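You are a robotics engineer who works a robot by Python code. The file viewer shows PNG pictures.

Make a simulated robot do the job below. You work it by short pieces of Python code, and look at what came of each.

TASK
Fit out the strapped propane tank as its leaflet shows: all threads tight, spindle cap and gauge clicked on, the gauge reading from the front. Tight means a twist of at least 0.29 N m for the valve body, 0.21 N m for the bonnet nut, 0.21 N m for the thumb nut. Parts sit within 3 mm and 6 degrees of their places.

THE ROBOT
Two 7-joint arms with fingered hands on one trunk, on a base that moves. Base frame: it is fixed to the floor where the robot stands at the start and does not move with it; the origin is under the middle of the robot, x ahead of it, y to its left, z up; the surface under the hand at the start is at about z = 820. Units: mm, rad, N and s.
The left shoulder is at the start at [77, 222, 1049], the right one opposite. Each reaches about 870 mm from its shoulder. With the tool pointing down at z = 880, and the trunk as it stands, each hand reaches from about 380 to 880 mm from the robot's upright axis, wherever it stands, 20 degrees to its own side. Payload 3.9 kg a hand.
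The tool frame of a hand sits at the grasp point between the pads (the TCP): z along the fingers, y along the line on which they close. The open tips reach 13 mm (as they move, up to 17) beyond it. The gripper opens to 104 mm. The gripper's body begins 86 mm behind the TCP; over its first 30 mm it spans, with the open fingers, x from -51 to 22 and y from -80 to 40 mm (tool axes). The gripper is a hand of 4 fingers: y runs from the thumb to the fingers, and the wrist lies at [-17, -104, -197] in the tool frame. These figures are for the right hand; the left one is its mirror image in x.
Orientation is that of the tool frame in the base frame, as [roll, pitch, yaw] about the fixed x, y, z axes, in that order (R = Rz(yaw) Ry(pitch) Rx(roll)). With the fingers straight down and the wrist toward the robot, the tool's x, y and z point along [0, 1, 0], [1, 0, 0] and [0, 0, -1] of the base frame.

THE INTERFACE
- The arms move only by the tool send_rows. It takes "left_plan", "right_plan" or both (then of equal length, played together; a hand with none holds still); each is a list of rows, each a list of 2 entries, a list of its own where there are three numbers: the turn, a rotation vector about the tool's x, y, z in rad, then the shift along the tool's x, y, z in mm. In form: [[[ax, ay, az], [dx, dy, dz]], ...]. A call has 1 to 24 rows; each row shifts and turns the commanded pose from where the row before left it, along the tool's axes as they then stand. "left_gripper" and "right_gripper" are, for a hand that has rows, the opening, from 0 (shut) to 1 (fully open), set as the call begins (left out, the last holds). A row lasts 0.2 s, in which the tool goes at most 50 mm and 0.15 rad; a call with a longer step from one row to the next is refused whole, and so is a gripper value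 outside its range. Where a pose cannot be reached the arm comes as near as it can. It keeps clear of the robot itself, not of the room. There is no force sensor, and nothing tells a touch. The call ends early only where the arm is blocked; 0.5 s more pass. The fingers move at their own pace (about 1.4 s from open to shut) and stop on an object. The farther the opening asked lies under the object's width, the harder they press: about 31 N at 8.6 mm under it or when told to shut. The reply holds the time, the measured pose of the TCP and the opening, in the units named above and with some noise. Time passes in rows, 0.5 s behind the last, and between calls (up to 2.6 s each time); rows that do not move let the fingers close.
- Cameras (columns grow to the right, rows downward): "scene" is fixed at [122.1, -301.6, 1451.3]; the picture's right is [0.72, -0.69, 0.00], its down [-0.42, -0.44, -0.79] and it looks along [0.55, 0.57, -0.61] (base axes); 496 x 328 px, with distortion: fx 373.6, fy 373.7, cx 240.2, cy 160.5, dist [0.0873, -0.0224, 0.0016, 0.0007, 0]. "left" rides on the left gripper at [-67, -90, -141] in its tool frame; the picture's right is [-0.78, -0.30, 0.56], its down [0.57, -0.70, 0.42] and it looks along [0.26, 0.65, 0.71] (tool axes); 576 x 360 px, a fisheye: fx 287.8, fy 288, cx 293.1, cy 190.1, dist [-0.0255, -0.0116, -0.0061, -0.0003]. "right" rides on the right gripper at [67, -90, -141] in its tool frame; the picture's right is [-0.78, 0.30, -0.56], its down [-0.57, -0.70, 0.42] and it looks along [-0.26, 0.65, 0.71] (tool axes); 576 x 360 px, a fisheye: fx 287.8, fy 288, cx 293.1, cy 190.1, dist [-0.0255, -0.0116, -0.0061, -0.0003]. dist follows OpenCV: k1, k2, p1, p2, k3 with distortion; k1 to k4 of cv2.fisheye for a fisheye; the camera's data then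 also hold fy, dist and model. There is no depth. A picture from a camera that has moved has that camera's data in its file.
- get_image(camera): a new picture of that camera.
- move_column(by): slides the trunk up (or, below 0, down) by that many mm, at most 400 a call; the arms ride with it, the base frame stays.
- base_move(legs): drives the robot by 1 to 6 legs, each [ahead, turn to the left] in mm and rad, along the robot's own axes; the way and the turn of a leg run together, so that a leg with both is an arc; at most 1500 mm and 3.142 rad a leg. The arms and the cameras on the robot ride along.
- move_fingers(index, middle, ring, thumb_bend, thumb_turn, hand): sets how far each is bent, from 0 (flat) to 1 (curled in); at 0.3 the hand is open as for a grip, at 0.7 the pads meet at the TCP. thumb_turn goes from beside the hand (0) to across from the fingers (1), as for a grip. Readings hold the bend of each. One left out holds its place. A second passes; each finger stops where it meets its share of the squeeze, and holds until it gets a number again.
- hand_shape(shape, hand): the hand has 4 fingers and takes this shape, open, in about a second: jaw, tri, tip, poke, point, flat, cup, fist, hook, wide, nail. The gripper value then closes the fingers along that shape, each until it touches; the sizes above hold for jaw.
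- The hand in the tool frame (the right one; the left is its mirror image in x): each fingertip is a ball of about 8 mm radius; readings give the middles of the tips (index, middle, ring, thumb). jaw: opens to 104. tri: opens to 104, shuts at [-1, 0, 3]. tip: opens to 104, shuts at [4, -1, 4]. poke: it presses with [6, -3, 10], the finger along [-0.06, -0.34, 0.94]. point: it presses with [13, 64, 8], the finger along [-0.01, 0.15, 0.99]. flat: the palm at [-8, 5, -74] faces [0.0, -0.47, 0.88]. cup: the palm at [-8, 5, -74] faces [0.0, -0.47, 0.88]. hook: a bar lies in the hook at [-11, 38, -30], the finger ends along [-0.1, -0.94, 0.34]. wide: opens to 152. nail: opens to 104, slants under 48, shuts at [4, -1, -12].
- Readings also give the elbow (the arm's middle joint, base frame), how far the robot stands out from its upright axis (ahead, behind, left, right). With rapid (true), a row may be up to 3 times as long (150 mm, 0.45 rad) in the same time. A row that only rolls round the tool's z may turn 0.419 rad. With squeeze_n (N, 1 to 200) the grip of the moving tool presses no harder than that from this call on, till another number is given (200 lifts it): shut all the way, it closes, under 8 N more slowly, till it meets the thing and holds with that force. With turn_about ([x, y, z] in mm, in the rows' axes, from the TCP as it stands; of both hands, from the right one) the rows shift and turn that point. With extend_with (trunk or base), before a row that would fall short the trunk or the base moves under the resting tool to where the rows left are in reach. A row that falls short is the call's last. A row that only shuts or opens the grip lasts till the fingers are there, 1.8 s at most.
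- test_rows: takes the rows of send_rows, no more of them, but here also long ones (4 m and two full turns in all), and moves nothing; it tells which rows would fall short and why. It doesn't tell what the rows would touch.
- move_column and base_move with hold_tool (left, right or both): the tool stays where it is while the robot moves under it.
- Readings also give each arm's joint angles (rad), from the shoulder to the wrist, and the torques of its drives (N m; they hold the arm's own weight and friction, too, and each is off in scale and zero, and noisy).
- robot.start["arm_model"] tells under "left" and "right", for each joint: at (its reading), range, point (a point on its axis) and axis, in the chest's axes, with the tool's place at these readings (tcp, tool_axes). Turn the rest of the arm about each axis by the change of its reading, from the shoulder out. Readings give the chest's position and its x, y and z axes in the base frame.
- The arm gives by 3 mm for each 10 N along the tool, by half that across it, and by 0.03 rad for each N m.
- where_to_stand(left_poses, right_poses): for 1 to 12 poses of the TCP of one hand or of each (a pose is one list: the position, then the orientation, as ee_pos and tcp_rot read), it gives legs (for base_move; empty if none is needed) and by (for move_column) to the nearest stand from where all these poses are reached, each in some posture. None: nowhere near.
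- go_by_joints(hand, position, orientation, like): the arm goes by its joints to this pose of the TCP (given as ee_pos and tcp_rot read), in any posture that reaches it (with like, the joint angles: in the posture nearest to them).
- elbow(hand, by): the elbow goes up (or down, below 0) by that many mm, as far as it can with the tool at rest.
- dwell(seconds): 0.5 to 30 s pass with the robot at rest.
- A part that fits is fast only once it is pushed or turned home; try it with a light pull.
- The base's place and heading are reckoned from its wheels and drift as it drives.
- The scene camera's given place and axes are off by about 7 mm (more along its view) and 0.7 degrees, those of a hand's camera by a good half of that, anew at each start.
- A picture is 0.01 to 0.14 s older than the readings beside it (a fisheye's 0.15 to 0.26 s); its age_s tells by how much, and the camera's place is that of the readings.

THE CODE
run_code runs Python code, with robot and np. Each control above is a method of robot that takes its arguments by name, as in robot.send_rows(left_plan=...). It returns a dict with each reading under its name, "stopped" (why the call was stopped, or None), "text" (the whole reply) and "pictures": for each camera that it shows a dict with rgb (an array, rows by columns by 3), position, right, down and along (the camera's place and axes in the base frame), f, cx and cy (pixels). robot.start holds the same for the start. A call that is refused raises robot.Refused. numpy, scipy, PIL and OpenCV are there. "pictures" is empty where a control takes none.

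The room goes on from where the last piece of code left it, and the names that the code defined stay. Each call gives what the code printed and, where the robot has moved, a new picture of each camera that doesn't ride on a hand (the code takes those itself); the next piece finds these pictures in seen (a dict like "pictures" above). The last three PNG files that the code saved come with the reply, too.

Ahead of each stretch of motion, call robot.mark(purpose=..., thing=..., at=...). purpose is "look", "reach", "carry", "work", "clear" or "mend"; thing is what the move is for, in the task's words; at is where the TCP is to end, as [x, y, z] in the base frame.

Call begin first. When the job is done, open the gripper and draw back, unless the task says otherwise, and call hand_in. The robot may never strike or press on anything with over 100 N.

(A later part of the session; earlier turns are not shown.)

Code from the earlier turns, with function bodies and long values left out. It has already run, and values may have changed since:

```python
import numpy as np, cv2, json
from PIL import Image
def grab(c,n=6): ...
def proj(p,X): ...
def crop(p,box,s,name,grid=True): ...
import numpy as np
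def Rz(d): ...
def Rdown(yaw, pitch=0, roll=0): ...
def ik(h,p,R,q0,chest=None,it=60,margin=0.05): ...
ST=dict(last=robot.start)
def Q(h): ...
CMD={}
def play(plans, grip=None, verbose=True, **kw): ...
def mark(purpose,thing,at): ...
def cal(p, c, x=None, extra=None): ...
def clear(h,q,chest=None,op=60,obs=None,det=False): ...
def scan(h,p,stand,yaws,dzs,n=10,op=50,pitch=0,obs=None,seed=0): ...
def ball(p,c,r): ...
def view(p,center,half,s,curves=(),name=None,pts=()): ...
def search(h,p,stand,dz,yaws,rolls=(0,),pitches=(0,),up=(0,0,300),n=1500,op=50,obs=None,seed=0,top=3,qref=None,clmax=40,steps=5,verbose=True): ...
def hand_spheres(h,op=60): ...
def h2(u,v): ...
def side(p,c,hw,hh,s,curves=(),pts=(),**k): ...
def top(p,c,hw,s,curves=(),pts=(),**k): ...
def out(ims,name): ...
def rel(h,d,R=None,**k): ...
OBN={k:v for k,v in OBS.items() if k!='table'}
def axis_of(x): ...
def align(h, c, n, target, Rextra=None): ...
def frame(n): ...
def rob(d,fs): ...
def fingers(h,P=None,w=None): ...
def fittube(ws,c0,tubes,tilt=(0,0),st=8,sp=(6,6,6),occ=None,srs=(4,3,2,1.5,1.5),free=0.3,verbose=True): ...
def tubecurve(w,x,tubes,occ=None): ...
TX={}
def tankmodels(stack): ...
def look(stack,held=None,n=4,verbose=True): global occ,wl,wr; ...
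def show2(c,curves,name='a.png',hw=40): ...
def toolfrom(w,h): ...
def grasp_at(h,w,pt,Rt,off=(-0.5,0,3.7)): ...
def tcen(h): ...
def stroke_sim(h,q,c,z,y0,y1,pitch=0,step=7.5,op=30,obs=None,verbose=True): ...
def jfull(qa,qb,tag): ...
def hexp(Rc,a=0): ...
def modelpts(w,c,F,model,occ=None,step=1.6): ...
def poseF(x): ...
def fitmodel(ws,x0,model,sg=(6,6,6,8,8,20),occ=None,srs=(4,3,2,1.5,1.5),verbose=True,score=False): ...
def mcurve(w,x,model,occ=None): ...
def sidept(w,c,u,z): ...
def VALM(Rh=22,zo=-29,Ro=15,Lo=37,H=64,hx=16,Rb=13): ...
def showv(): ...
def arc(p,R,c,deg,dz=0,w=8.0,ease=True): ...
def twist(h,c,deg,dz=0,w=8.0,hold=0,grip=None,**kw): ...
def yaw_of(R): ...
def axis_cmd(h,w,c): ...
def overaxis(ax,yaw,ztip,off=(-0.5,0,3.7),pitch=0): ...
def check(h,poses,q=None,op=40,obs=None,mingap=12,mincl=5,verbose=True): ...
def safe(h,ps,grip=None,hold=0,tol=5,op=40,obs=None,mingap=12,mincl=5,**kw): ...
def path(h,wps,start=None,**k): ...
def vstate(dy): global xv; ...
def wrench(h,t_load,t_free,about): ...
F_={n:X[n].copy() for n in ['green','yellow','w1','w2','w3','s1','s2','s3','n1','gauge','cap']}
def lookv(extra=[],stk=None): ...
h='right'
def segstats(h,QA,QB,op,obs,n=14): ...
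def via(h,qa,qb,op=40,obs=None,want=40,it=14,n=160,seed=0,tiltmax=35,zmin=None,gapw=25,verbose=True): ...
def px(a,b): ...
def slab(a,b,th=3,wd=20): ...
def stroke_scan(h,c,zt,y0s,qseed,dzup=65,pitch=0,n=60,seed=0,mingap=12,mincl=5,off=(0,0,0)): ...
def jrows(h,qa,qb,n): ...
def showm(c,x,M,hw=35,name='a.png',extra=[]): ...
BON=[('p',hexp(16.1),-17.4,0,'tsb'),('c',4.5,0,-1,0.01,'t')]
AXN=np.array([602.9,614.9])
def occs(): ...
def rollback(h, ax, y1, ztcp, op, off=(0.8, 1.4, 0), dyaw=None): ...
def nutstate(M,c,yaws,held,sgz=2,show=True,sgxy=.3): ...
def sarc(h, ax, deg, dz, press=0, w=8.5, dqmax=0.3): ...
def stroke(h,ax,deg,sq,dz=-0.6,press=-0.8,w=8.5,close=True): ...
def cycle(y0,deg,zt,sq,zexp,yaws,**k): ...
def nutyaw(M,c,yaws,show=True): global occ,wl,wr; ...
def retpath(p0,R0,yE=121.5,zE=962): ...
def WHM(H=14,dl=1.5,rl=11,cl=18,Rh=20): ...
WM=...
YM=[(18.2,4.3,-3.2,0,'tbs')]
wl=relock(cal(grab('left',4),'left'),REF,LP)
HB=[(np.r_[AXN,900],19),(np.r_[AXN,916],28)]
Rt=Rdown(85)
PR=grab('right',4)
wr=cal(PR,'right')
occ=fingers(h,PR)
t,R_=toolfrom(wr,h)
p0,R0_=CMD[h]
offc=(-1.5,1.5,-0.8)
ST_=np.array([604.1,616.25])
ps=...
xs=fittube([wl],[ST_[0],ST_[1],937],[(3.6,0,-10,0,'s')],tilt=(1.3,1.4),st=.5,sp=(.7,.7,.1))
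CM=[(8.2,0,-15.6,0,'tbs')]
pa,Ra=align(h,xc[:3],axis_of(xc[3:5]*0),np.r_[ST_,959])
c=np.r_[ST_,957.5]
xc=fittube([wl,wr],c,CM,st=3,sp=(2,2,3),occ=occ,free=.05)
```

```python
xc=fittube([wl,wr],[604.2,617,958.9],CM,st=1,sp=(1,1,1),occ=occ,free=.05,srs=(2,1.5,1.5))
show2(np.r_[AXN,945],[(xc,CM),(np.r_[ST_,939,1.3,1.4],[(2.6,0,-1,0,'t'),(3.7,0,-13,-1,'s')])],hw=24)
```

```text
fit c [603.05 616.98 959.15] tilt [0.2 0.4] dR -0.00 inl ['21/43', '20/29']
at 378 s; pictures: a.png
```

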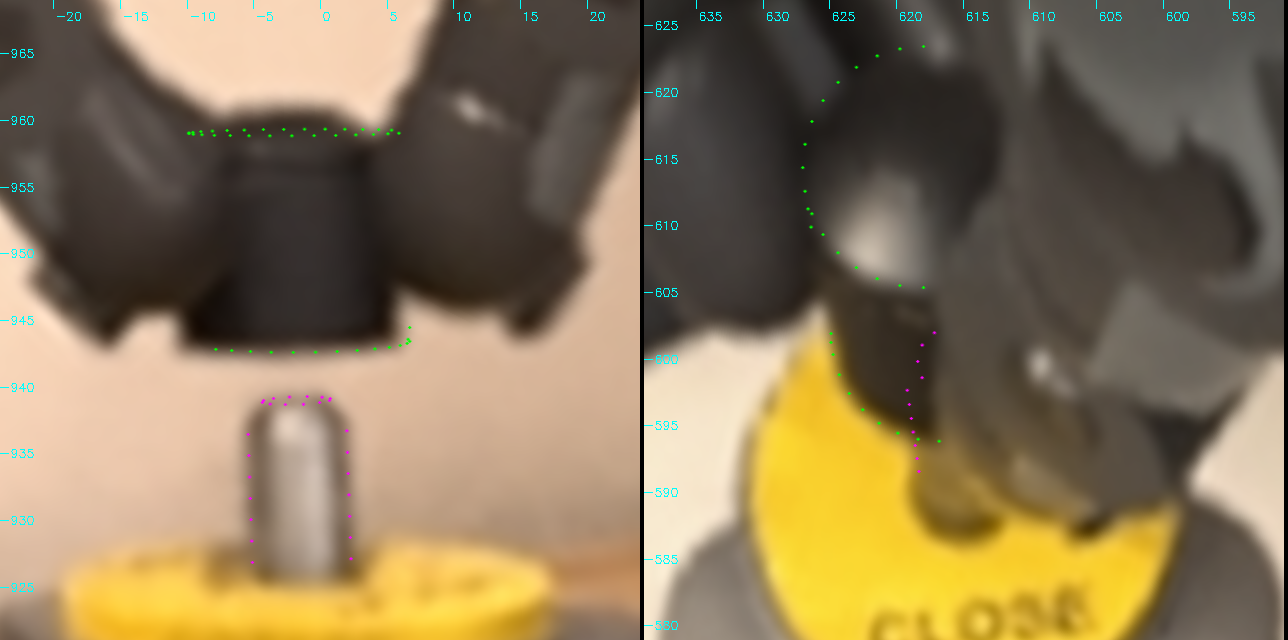

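```python
p0=CMD[h][0].copy(); tq0=np.array(ST['last']['right_joint torques'])
safe(h,path(h,[(p0+[0.3,-1.0,-1.5],None,2),(p0+[0.3,-1.0,-10],None,2.5)]),hold=1,op=20)
c=np.r_[ST_,949]; lookv(HB+[(c-[0,0,8],11)]); print(wrench(h,ST['last']['right_joint torques'],tq0,c)[0],tcen(h))
show2(np.r_[AXN,940],[(np.r_[ST_,939,1.3,1.4],[(3.7,0,-13,-1,'s')])],hw=24)
```

```text
right t 379.3 pos [603.6 615.  944.2] err [ 0.4 -0.  -1.2] rot err [-0.   0.2  0. ] w 8.9 q [ 0.93  0.3  -1.34  1.64  0.32 -1.42  1.49]
lock [-0.03  0.02 -0.01  0.09 -0.08  0.  ] inl 356/571
lock [ 0.01 -0.04 -0.01 -0.11 -0.9  -0.86] inl 175/400
[-0.49  1.18 -0.3  -0.19 -0.16 -0.12] (array([-1.5,  0.6]), 14.5, array([4.5, 3.5, 3. ]))
at 379 s; pictures: scene, a.png
```

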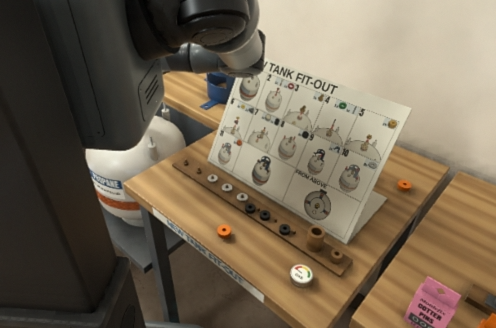

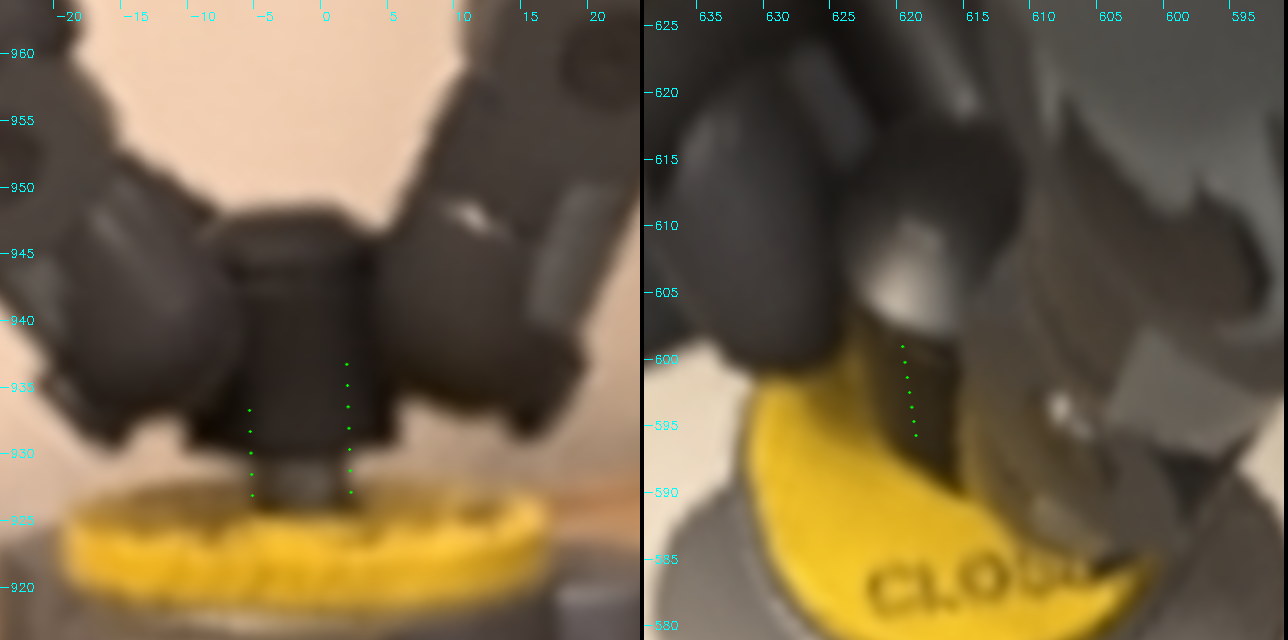

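```python
mark('work','spindle cap',np.r_[ST_,938])
p0=CMD[h][0].copy(); tq0=np.array(ST['last']['right_joint torques'])
safe(h,[(p0,CMD[h][1])]*2+path(h,[(p0+[-0.4,-0.4,-6],None,1.5)]),hold=1,op=20,squeeze_n=22,grip=0.0,tol=7)
c=np.r_[ST_,944]; lookv(HB+[(c-[0,0,8],11)]); print(wrench(h,ST['last']['right_joint torques'],tq0,c)[0],tcen(h))
show2(np.r_[AXN,935],[],hw=24)
```

```text
right t 381.2 pos [601.8 614.9 940.9] err [-1.   0.3  1.5] rot err [0.2 0.  0.1] w 7.6 q [ 0.95  0.31 -1.36  1.63  0.32 -1.4   1.51]
lock [-0.05  0.03 -0.04  0.17 -0.   -0.04] inl 335/570
lock [ 0.06 -0.06 -0.08 -0.1  -0.7   0.14] inl 189/402
[ 0.65  0.41 -4.53 -0.08  0.13  0.05] (array([-0.9,  2.2]), 12.8, array([3.2, 2.7, 2. ]))
at 381 s; pictures: scene, a.png
```

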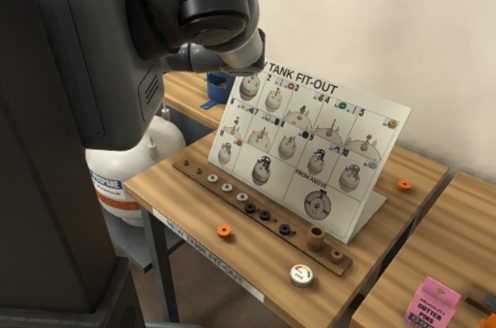

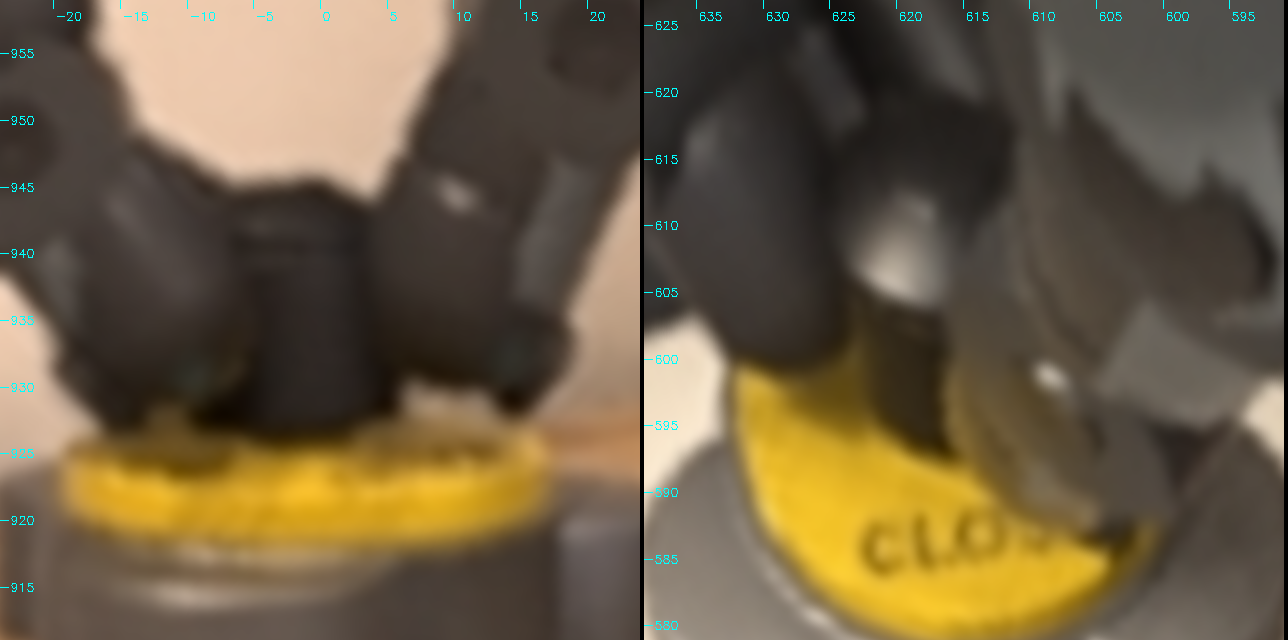

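```python
p0=CMD[h][0].copy()
safe(h,path(h,[(p0+[0,0,-4],None,1.3)]),hold=1,op=20,tol=9)
c=np.r_[ST_,944]; lookv(HB+[(c-[0,0,8],11)]); print(wrench(h,ST['last']['right_joint torques'],tq0,c)[0],tcen(h))
show2(np.r_[AXN,935],[],hw=24)
```

```text
right t 382.5 pos [601.6 615.7 941.2] err [-1.2  1.1  5.8] rot err [ 0.3 -0.1  0.1] w 7.7 q [ 0.94  0.31 -1.36  1.63  0.31 -1.4   1.51]
lock [ 0.01  0.01 -0.02  0.17  0.09  0.13] inl 339/569
lock [-0.06 -0.04 -0.   -1.17  0.47  0.12] inl 169/402
[ 0.82 -1.32 -7.68  0.1   0.12  0.08] (array([-0.9,  2.2]), 12.8, array([3.2, 2.7, 2. ]))
at 383 s; pictures: scene, a.png
```

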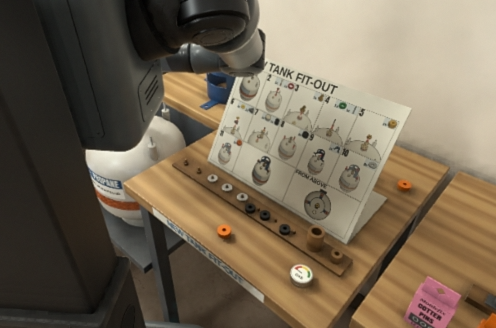

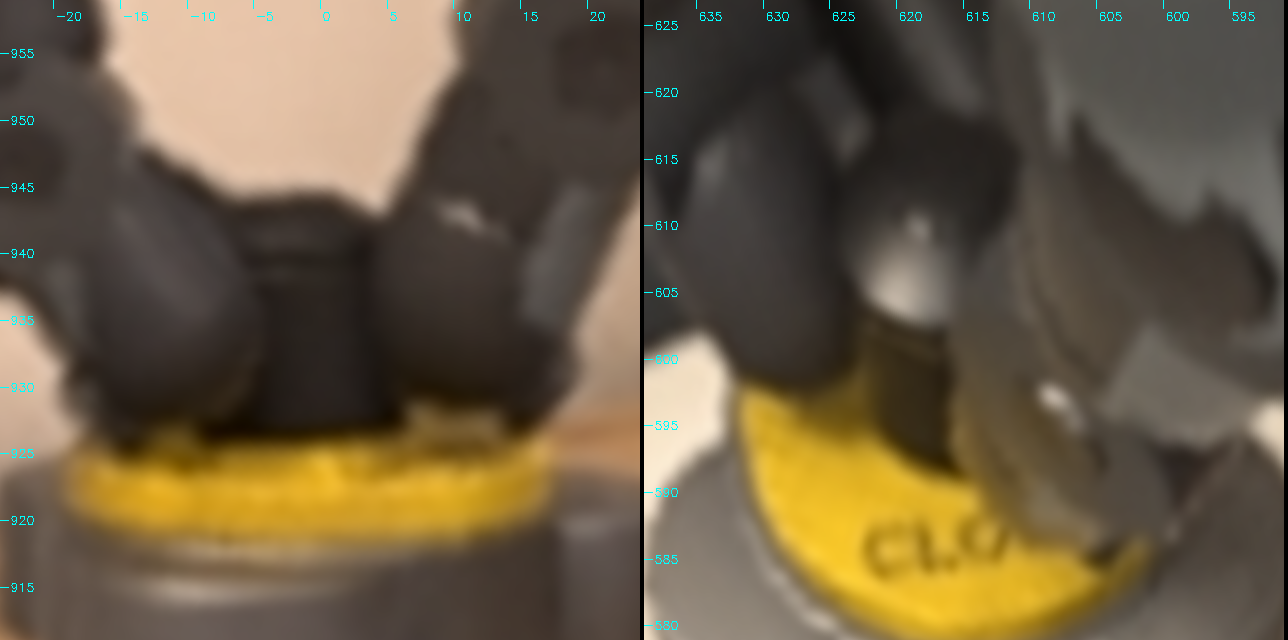

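```python
p0=CMD[h][0].copy()
safe(h,path(h,[(p0+[0,0,10],None,3)]),hold=1,op=20,tol=9,squeeze_n=10,grip=0.0)
c=np.r_[ST_,946]; lookv(HB+[(c-[0,0,8],11)]); print(wrench(h,ST['last']['right_joint torques'],tq0,c)[0],tcen(h))
show2(np.r_[AXN,935],[],hw=24)
```

```text
right t 383.8 pos [604.  613.7 945.5] err [ 1.2 -0.9  0.1] rot err [0.  0.1 0.1] w 7.6 q [ 0.95  0.31 -1.35  1.64  0.32 -1.41  1.5 ]
lock [-0.03  0.04 -0.02  0.14  0.02  0.06] inl 344/571
lock [-0.02 -0.05 -0.06 -1.14  0.13  1.03] inl 166/401
[ 0.31 -1.42  1.88 -0.03  0.15  0.08] (array([-0.9,  1.5]), 13.3, array([3.2, 2.7, 2.9]))
at 384 s; pictures: scene, a.png
```

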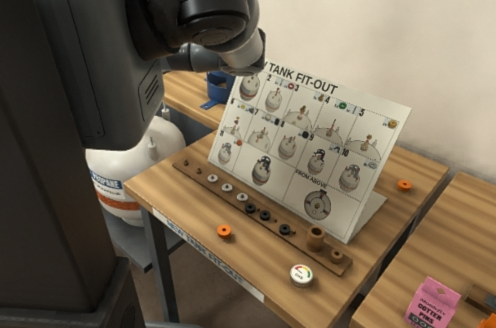

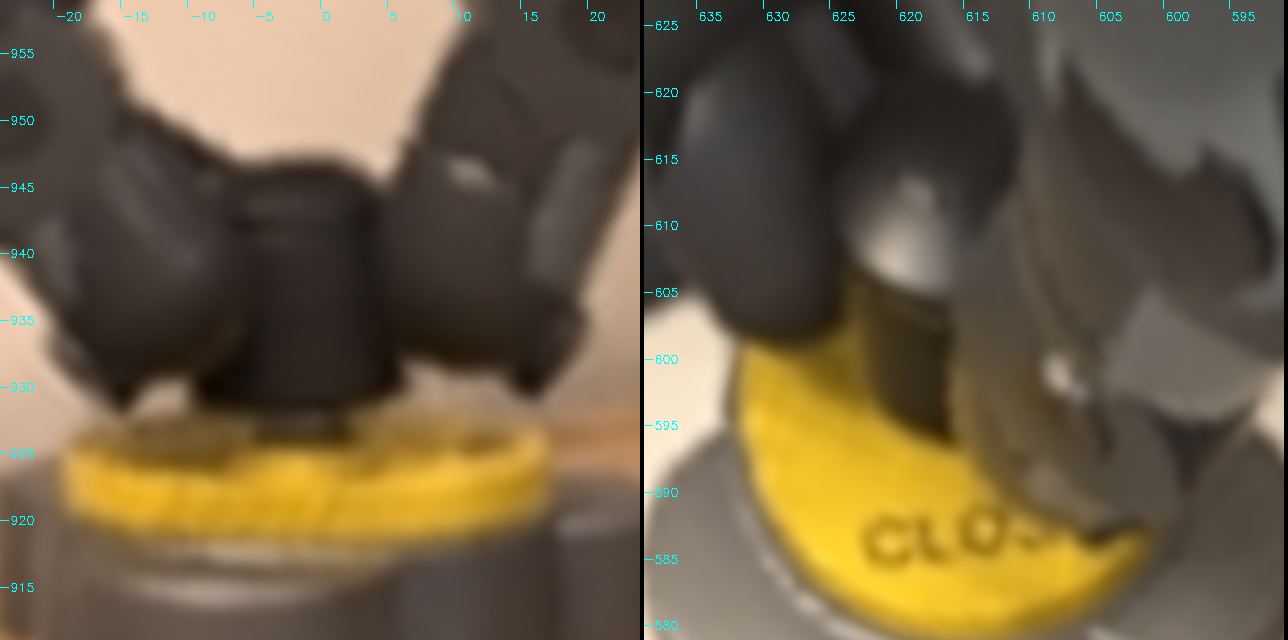

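```python
p1=CMD[h][0].copy()
safe(h,path(h,[(p1+[0,0,12.5],None,4)]),hold=1,op=20,tol=9)
c=np.r_[ST_,958]; lookv(HB+[(c-[0,0,8],11)]); print(wrench(h,ST['last']['right_joint torques'],tq0,c)[0],tcen(h))
show2(np.r_[AXN,938],[],hw=24)
```

```text
right t 385.1 pos [602.1 615.2 957.7] err [-0.7  0.6 -0.2] rot err [0.1 0.2 0.1] w 7.2 q [ 0.96  0.32 -1.33  1.66  0.34 -1.44  1.49]
lock [-0.05  0.03 -0.03  0.16 -0.07  0.03] inl 341/571
lock [ 0.05 -0.04 -0.07 -0.32 -0.72  0.34] inl 164/400
[ 0.49 -1.31  1.03 -0.02  0.18  0.08] (array([-0.9,  1.2]), 13.6, array([3.2, 2.7, 3.2]))
at 385 s; pictures: scene, a.png
```

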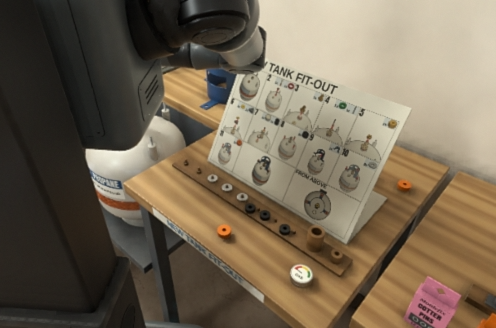

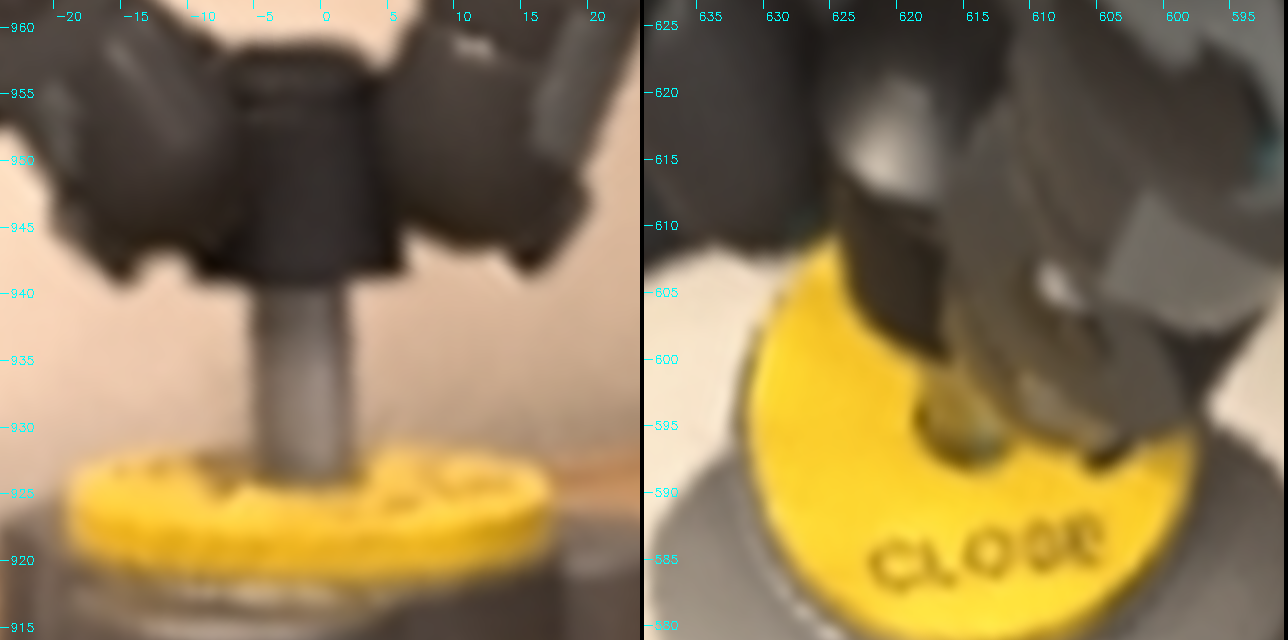

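```python
safe(h,path(h,[(p0+[0,0,8],None,5),(p0+[0,0,0.5],None,2.5)]),hold=1,op=20,tol=9,squeeze_n=22,grip=0.0)
print(wrench(h,ST['last']['right_joint torques'],tq0,c)[0])
mark('clear','spindle cap',np.r_[ST_,975])
pu=p0+[0,0,6]
play({h:[(p0+[0,0,3],CMD[h][1]),(pu,CMD[h][1])]+[(pu,CMD[h][1])]*2},{h:0.35})
c=np.r_[ST_,943]; lookv(HB+[(c-[0,0,8],11)])
xc=fittube([wl,wr],np.r_[603.8,615.8,942.5],CM,st=3,sp=(2,2,2),occ=occ,free=.05,srs=(2,1.5,1.5))
show2(np.r_[AXN,932],[(xc,CM)],hw=28)
```

```text
right t 386.8 pos [602.2 614.8 940.9] err [-0.6  0.2  5. ] rot err [ 0.3 -0.2  0.1] w 6.2 q [ 0.93  0.3  -1.35  1.62  0.31 -1.4   1.5 ]
[-1.25 -0.68 -8.35 -0.02  0.07 -0.01]
right t 388.2 pos [603.3 613.2 941.4] err [ 0.5 -1.4 -0. ] rot err [-0.1 -0.   0.1] w 34.3 q [ 0.93  0.31 -1.35  1.63  0.31 -1.41  1.5 ]
lock [-0.04  0.03 -0.02  0.15 -0.05  0.15] inl 347/571
lock [-0.1  -0.01  0.07 -1.51  0.4   0.28] inl 180/453
fit c [605.33 614.59 942.2 ] tilt [1.  0.6] dR -0.00 inl ['45/68', '40/49']
at 388 s; pictures: scene, a.png
```

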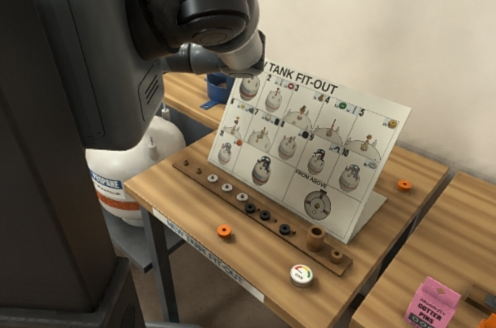

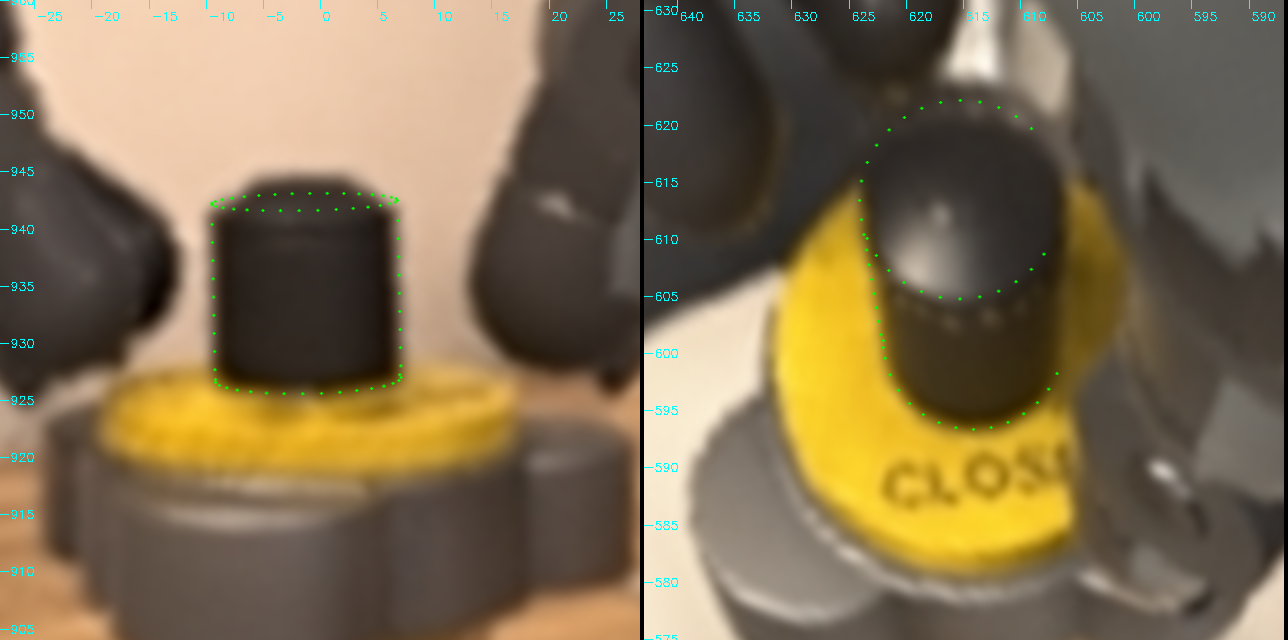

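```python
lookv(HB+[(c-[0,0,8],11)])
oc=lambda *L:(np.vstack([occ[0]]+[a for a,b in L]),np.r_[occ[1],[b for a,b in L]])
capo=[(np.r_[605,615,z],9.5) for z in (931,938)]
xc=fittube([wl,wr],xc[:3],CM,st=3,sp=(2,2,2),occ=occ,free=.05,srs=(2,1.5,1.5))
xy=fittube([wl,wr],np.r_[603.8,615.5,925.4],[(18.2,0,-3.2,0,'tbs')],st=1,sp=(2,2,1),occ=oc(*capo),free=.05,srs=(2,1.5,1.5))
xw=fitmodel([wl,wr],np.r_[603.3,615.3,922,0,0,2],WM+[('c',18.2,0,0,3.3,'')],sg=(2,2,1,1,1,5),occ=oc(*capo),srs=(2,1.5,1.5))
xb=fitmodel([wl],np.r_[AXN,907.8,0,0,5.5],BON,sg=(1,1,1,.2,.2,5),occ=oc((np.r_[AXN,922],19)),srs=(2,1.5,1.5))
out([side(wl,np.r_[AXN,915],40,40,8,[tubecurve(wl,xc,CM),tubecurve(wl,xy,YM),mcurve(wl,xb,BON)],tick=5),top(wr,np.r_[AXN,922],40,8,[tubecurve(wr,xy,YM),mcurve(wr,xw,WM)],tick=5)],'a.png')
```

```text
lock [-0.05  0.03 -0.03  0.2  -0.03  0.15] inl 341/571
lock [-0.11 -0.01  0.08 -1.55  0.33  0.23] inl 177/453
fit c [605.34 614.6  942.11] tilt [1.2 0.3] dR -0.00 inl ['45/68', '42/50']
fit c [604.82 614.72 925.21] tilt [-0.3  0.4] dR -0.00 inl ['81/96', '51/59']
fit c [603.46 615.36 922.32] tilt [ 0.1 -0.6] yaw 3.5 [(110, 196), (78, 136)]
fit c [602.91 614.81 907.85] tilt [0. 0.] yaw 6.0 [(56, 98)]
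at 388 s; pictures: a.png
```

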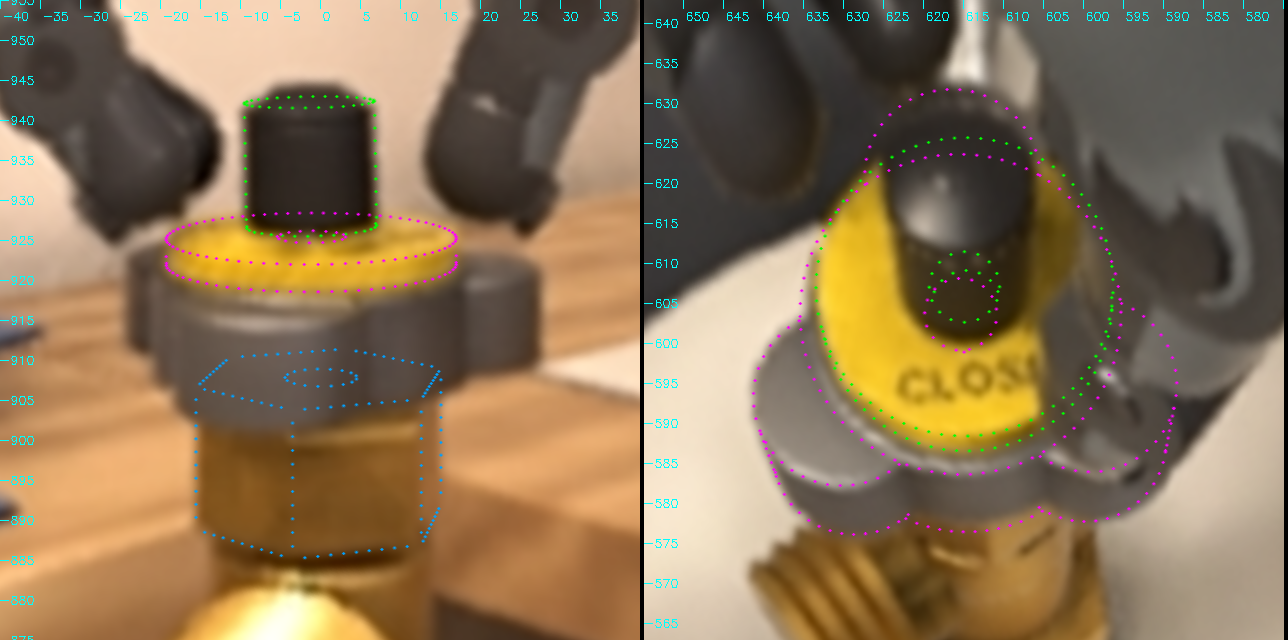

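```python
t,R_=toolfrom(wr,h); g=t+R_@[-1.3,1.4,0]; print(g)
d=np.r_[np.array([602.3,614.95])-g[:2],1.5]; print(d)
mark('work','spindle cap',CMD[h][0]+d)
rel(h,d,grip=0.0,squeeze_n=8,hold=7); print(tcen(h))
rel(h,[0,0,0],grip=0.35)
lookv(HB+[(c-[0,0,8],11)]); capo=[(np.r_[603,615,z],9.5) for z in (931,938)]
xc=fittube([wl,wr],np.r_[AXN,942.2],CM,st=3,sp=(2,2,2),occ=occ,free=.05,srs=(3,2,1.5,1.5))
xy=fittube([wl,wr],np.r_[603.4,615,925.3],[(18.2,0,-3.2,0,'tbs')],st=1,sp=(2,2,1),occ=oc(*capo),free=.05,srs=(3,2,1.5,1.5))
show2(np.r_[AXN,928],[(xc,CM),(xy,YM)],hw=32)
```

```text
[604.88005109 614.24565195 940.00014593]
[-2.58005109  0.70434805  1.5       ]
right t 390.3 pos [599.7 614.2 943.9] err [-0.5 -1.1  1. ] rot err [-0.1 -0.   0.1] w 8.2 q [ 0.94  0.3  -1.35  1.63  0.31 -1.41  1.5 ]
(array([-1.3,  0.3]), 14.5, array([4.2, 3.3, 2.9]))
right t 391.9 pos [599.4 614.2 944.1] err [-0.8 -1.1  1.2] rot err [-0.1 -0.   0.1] w 35.7 q [ 0.94  0.3  -1.35  1.63  0.31 -1.41  1.5 ]
lock [-0.03  0.03 -0.02  0.13 -0.02  0.04] inl 340/571
lock [ 0.03 -0.09 -0.13 -0.05  0.35 -0.7 ] inl 177/431
fit c [602.3  615.25 942.3 ] tilt [-0.2  0. ] dR -0.01 inl ['44/68', '36/45']
fit c [602.91 614.59 925.54] tilt [-0.4  0.4] dR -0.00 inl ['84/96', '50/55']
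at 392 s; pictures: scene, a.png
```

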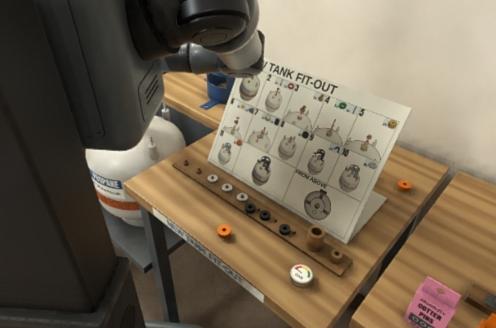

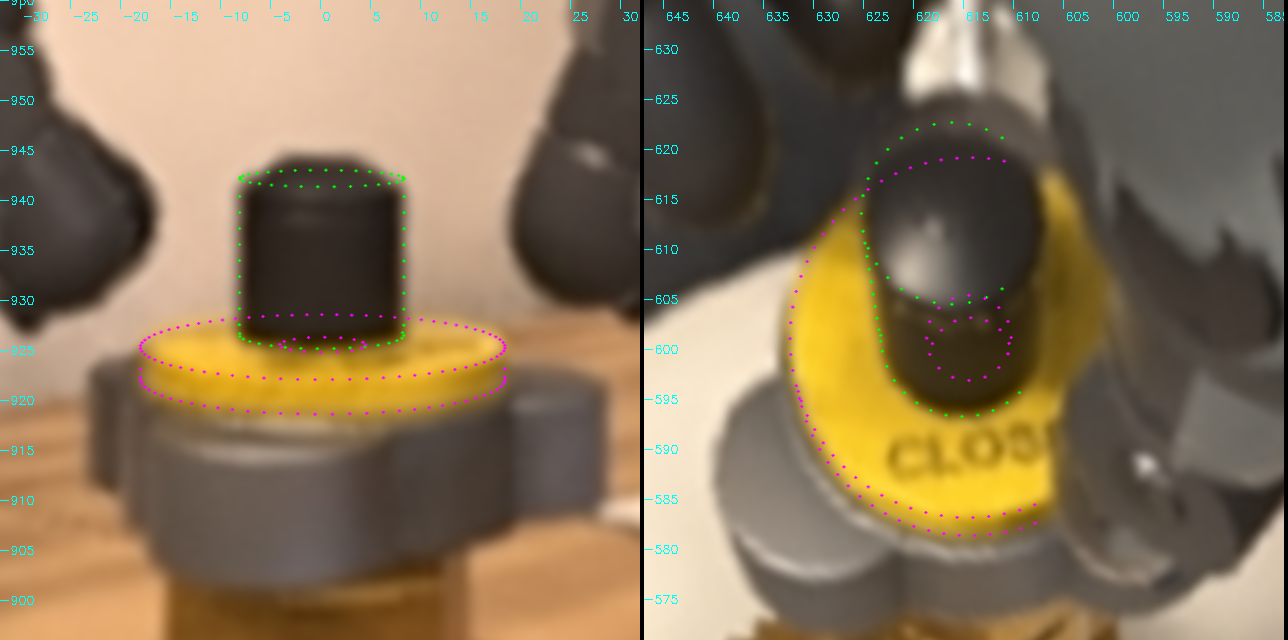

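```python
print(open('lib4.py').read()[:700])
c_,r_=hand_spheres(h,36); t,R_=toolfrom(wr,h); print(len(c_))
im=crop(wl,(0,0,576,360),2.5,None,False).copy()
for a,b in zip(t+c_@R_.T,r_):
    cv2.polylines(im,[np.round(proj(wl,ball(wl,a,b))*2.5).astype(np.int32)],True,(0,255,0),1,cv2.LINE_AA)
Image.fromarray(im).save('a.png'); print(OBN['tank'],OBN['collar'],OBN['ltable'],OBN['dispenser'])
```

```text

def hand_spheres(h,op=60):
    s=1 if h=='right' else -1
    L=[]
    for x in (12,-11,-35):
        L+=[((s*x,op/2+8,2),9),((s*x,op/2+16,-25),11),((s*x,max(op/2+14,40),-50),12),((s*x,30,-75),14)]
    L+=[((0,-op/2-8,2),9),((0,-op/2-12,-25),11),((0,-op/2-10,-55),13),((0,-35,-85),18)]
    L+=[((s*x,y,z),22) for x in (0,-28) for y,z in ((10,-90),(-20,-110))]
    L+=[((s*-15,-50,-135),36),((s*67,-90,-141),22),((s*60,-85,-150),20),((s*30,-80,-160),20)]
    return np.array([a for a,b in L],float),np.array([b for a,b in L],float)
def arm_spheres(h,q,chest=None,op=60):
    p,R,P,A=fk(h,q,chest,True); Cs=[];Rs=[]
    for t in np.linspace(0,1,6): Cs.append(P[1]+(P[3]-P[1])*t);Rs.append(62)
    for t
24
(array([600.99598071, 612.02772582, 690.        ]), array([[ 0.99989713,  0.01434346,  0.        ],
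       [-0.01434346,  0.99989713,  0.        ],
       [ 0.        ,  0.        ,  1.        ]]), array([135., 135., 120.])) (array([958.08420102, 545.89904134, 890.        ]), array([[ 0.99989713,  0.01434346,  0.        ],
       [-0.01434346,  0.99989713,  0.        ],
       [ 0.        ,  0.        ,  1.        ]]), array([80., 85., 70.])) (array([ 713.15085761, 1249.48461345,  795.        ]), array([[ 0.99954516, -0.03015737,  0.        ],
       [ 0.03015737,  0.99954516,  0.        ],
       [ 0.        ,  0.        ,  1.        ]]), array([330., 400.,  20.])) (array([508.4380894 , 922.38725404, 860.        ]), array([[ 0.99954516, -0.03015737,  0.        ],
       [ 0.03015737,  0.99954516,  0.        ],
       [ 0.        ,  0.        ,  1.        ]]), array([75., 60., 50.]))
at 392 s; pictures: a.png
```

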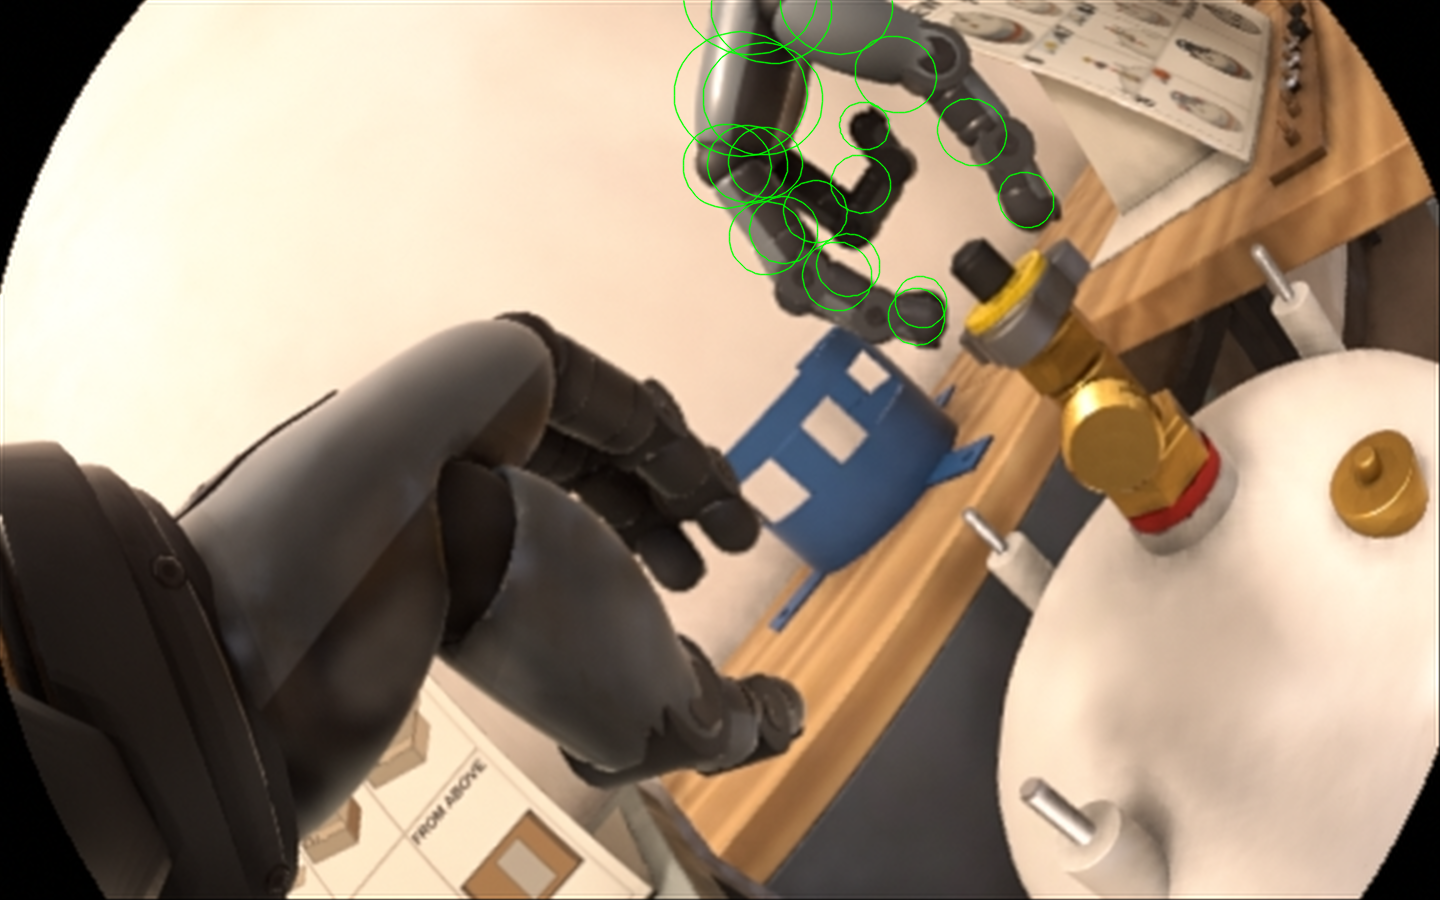

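```python
src='''
def dbox(C,c,Rm,half):
    if Rm is None:   # upright cylinder or arc of a tube: half=(R,r,hz[,az0,az1])
        d=C-c; rho=np.hypot(d[:,0],d[:,1]); dr=np.maximum(rho-half[0],half[1]-rho if half[1]>0 else -1e9)
        if len(half)>3:
            az=(np.degrees(np.arctan2(d[:,1],d[:,0]))-half[3])%360; outs=az>(half[4]-half[3])%360; rm=(half[0]+half[1])/2
            de=np.minimum(*[np.hypot(d[:,0]-rm*np.cos(np.radians(a)),d[:,1]-rm*np.sin(np.radians(a))) for a in half[3:5]])-(half[0]-rm); dr=np.where(outs,de,dr)
        e=np.c_[dr,np.abs(d[:,2])-half[2]]
        return np.linalg.norm(np.maximum(e,0),axis=1)+np.minimum(e.max(1),0)
    d=np.abs((C-c)@Rm)-half
    return np.linalg.norm(np.maximum(d,0),axis=1)+np.minimum(d.max(1),0)
def cyl(xy,R,z0,z1,r=0,az=()): return (np.r_[xy[0],xy[1],(z0+z1)/2],None,np.r_[R,r,(z1-z0)/2,az])
'''
open('lib26.py','w').write(src); exec(src)
VOB={'vbody':cyl(AXN,24,815,908),'wheel':cyl(AXN,29,908,926),'cap':cyl(AXN,8.5,926,945),'outlet':(np.r_[AXN+24*np.array([np.cos(2.217),np.sin(2.217)]),870],Rz(127),np.array([15,17,17.]))}
OBV={k:v for k,v in OBN.items() if k!='tank'}; OBV.update(VOB)
OBN['tank']=cyl(AXN,150,500,790); OBN.update(VOB)
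gp=TX['gpin']; ga=F_['gauge']
for y in range(-90,181,15):
    q,e=ik(h,np.r_[gp[:2],826],Rdown(y),Q(h)); c_,r_=hand_spheres(h,50); C=np.r_[gp[:2],826]+c_@Rdown(y).T
    d={k:(dbox(C,*o)-r_) for k,o in VOB.items()}; k=min(d,key=lambda k:d[k].min()); print(y,k,round(d[k].min()),d[k].argmin(),end=' | ')
print()
cs,qs=scan(h,ga+[0,0,0],(257.6,197.9,np.degrees(0.668)),list(range(-180,180,15)),[259.3,359,430],n=40,op=56,obs=OBN)
for i,y in enumerate(range(-180,180,15)):
    j=cs[i].argmax(1); print(y,cs[i].max(1).round(),qs[i,0,j[0]].round(2) if cs[i,0].max()>0 else '')
```

```text
-90 wheel 32 16 | -75 wheel 27 3 | -60 wheel 19 3 | -45 wheel 13 3 | -30 vbody 7 2 | -15 outlet 4 2 | 0 outlet -1 2 | 15 outlet -2 2 | 30 outlet 0 6 | 45 wheel -3 11 | 60 outlet -4 10 | 75 outlet -8 10 | 90 outlet 2 10 | 105 wheel 3 19 | 120 wheel 0 19 | 135 wheel 0 19 | 150 cap -5 20 | 165 cap -9 20 | 180 cap -5 20 | 
-180 [67. 67. 67.] [-1.02  0.38  0.22  2.26  0.84 -1.9  -2.67]
-165 [66. 66. 66.] [-1.07  0.8   0.24  2.   -2.11  1.64  0.19]
-150 [70. 70. 70.] [-1.06  0.56 -0.    2.33  0.59 -1.84 -2.92]
-135 [69. 69. 69.] [-1.06  0.47  0.28  2.19 -2.69  1.85 -0.36]
-120 [75. 75. 75.] [-1.04  1.3  -0.4   2.42  0.58 -1.47 -2.74]
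-105 [88. 88. 88.] [ 2.2   2.34  2.43  2.35  0.31 -1.35 -2.74]
-90 [105. 105. 105.] [-0.92  1.4  -0.33  2.31 -2.67  1.46 -0.06]
-75 [101. 101. 101.] [-0.79  1.5  -0.99  2.41 -0.05 -1.44 -2.92]
-60 [93. 93. 93.] [ 2.89  2.23  1.49  2.24 -0.22 -1.39 -2.84]
-45 [85. 85. 85.] [ 0.22  1.56 -2.26  2.33 -0.41 -1.48 -2.84]
-30 [81. 81. 81.] [ 0.32  1.53 -2.43  2.25 -0.58 -1.5  -2.92]
-15 [79. 79. 79.] [ 1.86  2.39  2.43  2.03 -1.08 -1.07  2.92]
0 [80. 80. 80.] [-0.93  1.61 -1.07  2.09 -1.1  -1.14  2.92]
15 [79. 79. 79.] [ 1.85  2.29  2.49  1.9  -1.49 -0.93  2.92]
30 [80. 80. 80.] [ 0.23  1.67 -2.32  1.97 -1.38 -1.21  2.92]
45 [84. 84. 84.] [ 0.41  1.68 -2.47  1.91 -1.56 -1.14  2.87]
60 [89. 89. 89.] [-1.03  1.81 -0.86  2.26  1.53  0.82 -0.7 ]
75 [82. 82. 82.] [ 0.5   1.84 -2.49  2.21  1.31  0.84 -0.73]
90 [73. 73. 73.] [ 1.9   2.02  2.47  2.07  0.92  0.65 -0.63]
105 [73. 73. 73.] [-1.07  1.9  -0.77  2.14  0.82  0.58 -0.61]
120 [75. 75. 75.] [ 0.62  1.92 -2.48  2.1   0.45  0.53 -0.54]
135 [59. 59. 59.] [-1.06  0.26  0.46  2.19  1.21 -1.73 -2.21]
150 [59. 59. 59.] [ 0.85 -0.09  2.48  2.22  2.06  1.81 -1.23]
165 [71. 71. 71.] [-1.06  0.45  0.29  2.24  1.06 -1.78 -2.46]
at 392 s; pictures: none, as the robot has not moved
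```

```python
def handclear(h,p,R,obs,op=50):
    c_,r_=hand_spheres(h,op); C=np.array(p)+c_@R.T; d={k:(dbox(C,*o)-r_) for k,o in obs.items()}; k=min(d,key=lambda k:d[k].min()); return round(d[k].min()),k,int(d[k].argmin())
pp=np.r_[gp[:2],826]
for y in (90,105,120,135,150):
    for pt,rl in ((0,10),(0,-10),(0,15),(0,-15),(8,12),(-8,12),(8,-12),(-8,-12)):
        hc=handclear(h,pp,Rdown(y,pt,rl),VOB,56)
        if hc[0]>10: print(y,pt,rl,hc,Rdown(y,pt,rl)[:,2].round(2))
```

```text
90 0 -15 (14, 'outlet', 10) [ 0.26 -0.   -0.97]
90 -8 -12 (12, 'outlet', 9) [ 0.21 -0.14 -0.97]
105 0 -10 (15, 'outlet', 9) [ 0.17  0.04 -0.98]
105 0 -15 (19, 'outlet', 9) [ 0.25  0.07 -0.97]
105 8 -12 (17, 'outlet', 9) [ 0.17  0.19 -0.97]
105 -8 -12 (17, 'outlet', 9) [ 0.24 -0.08 -0.97]
120 0 -10 (18, 'wheel', 19) [ 0.15  0.09 -0.98]
120 0 -15 (23, 'outlet', 9) [ 0.22  0.13 -0.97]
120 8 -12 (18, 'wheel', 19) [ 0.11  0.22 -0.97]
120 -8 -12 (24, 'outlet', 9) [ 0.25 -0.01 -0.97]
135 0 -10 (15, 'wheel', 19) [ 0.12  0.12 -0.98]
135 0 -15 (23, 'wheel', 19) [ 0.18  0.18 -0.97]
135 -8 -12 (27, 'outlet', 8) [ 0.24  0.05 -0.97]
150 0 -15 (15, 'wheel', 20) [ 0.13  0.22 -0.97]
150 -8 -12 (21, 'wheel', 20) [ 0.22  0.11 -0.97]
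at 392 s; pictures: none, as the robot has not moved
```

```python
Rg=Rdown(120,0,-12)
res=search(h,ga+[0,0,0],None,0,[120],rolls=(-12,),up=(0,0,50),n=1500,op=56,obs=OBN,top=200,qref=np.array([0.16,2.08,-1.8,1.95,-0.1,0.76,-0.1]),verbose=False)
def gpath(p0,Rg): return path(h,[(p0+[0,0,14],None,8),(p0+[15,40,60],None),(np.array([560,100,895.]),Rdown(140,0,-6)),(np.array([555,300,915.]),Rdown(140,0,-6)),(np.array([515,520,905.]),Rg),(pp+[-3,-8,55],Rg),(pp+[0,0,20],Rg,12)],start=(p0,Rg),v=45,rad=1.2)
sk=set()
for par,ql,qu in res:
    k=(round(ql[2]*4),int(np.sign(ql[5])))
    if k in sk or abs(ql[4])>1.5: continue
    sk.add(k); print(ql.round(2),clear(h,ql,None,56,OBN,True),end=' '); check(h,gpath(ga+[0,0,0],Rg),q=ql,op=50)
    if len(sk)>6: break
```

```text
[ 0.35  1.89 -2.28  2.14  0.79  0.65 -1.01] {'pink': (70, 18)} BAD e 0.000 lim 0.06(j7) cl 21@21 gap 95 dq 0.63 q4min 1.26 q6min 0.29 [ 0.89  0.31 -1.27  1.26 -2.14  0.65  2.75] {'leaf': (62, 9), 'tank': (43, 20), 'gus2': (66, 8), 'vbody': (31, 28), 'wheel': (26, 28), 'cap': (42, 39), 'outlet': (22, 29)}
[ 0.2   1.9  -2.12  2.15  0.79  0.64 -1.01] {'pink': (70, 18)} BAD e 0.000 lim 0.07(j4) cl 21@21 gap 95 dq 0.68 q4min 1.27 q6min 0.29 [ 0.82  0.29 -1.18  1.27 -2.19  0.7   2.69] {'leaf': (62, 9), 'tank': (43, 20), 'gus2': (58, 8), 'vbody': (31, 28), 'wheel': (26, 28), 'cap': (42, 39), 'outlet': (22, 29)}
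[-0.06  1.9  -1.85  2.16  0.79  0.64 -1.  ] {'pink': (70, 18)} BAD e 0.001 lim 0.04(j4) cl 21@21 gap 95 dq 0.74 q4min 1.28 q6min 0.28 [ 0.7   0.24 -1.03  1.28 -2.28  0.78  2.59] {'leaf': (67, 9), 'tank': (43, 20), 'gus2': (56, 8), 'vbody': (31, 28), 'wheel': (26, 28), 'cap': (42, 39), 'outlet': (22, 29)}
[-0.28  1.9  -1.62  2.16  0.8   0.64 -0.99] {'pink': (70, 18)} BAD e 0.001 lim 0.03(j4) cl 21@21 gap 95 dq 0.74 q4min 1.28 q6min 0.28 [ 0.68  0.24 -1.02  1.28 -2.29  0.79  2.57] {'leaf': (68, 9), 'tank': (43, 20), 'gus2': (56, 8), 'vbody': (31, 28), 'wheel': (26, 28), 'cap': (42, 39), 'outlet': (22, 29)}
[-0.52  1.9  -1.37  2.15  0.8   0.63 -0.99] {'pink': (70, 18)} BAD e 0.001 lim 0.03(j4) cl 21@21 gap 95 dq 0.74 q4min 1.28 q6min 0.28 [ 0.68  0.23 -1.01  1.28 -2.3   0.79  2.57] {'leaf': (68, 9), 'tank': (43, 20), 'gus2': (56, 8), 'vbody': (31, 28), 'wheel': (26, 28), 'cap': (42, 39), 'outlet': (22, 29)}
[ 0.44  1.89 -2.38  2.14  0.79  0.65 -1.02] {'pink': (70, 18)} BAD e 0.001 lim 0.03(j7) cl 21@21 gap 95 dq 0.61 q4min 1.26 q6min 0.30 [ 0.92  0.32 -1.31  1.26 -2.12  0.63  2.77] {'leaf': (62, 9), 'tank': (43, 20), 'gus2': (70, 8), 'vbody': (31, 28), 'wheel': (26, 28), 'cap': (42, 39), 'outlet': (22, 29)}
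[-0.77  1.89 -1.11  2.15  0.8   0.63 -0.98] {'pink': (70, 18)} BAD e 0.001 lim 0.03(j4) cl 21@21 gap 95 dq 0.74 q4min 1.28 q6min 0.28 [ 0.68  0.23 -1.01  1.28 -2.3   0.79  2.57] {'leaf': (68, 9), 'tank': (43, 20), 'gus2': (56, 8), 'vbody': (31, 28), 'wheel': (26, 28), 'cap': (42, 39), 'outlet': (22, 29)}
at 392 s; pictures: none, as the robot has not moved
```

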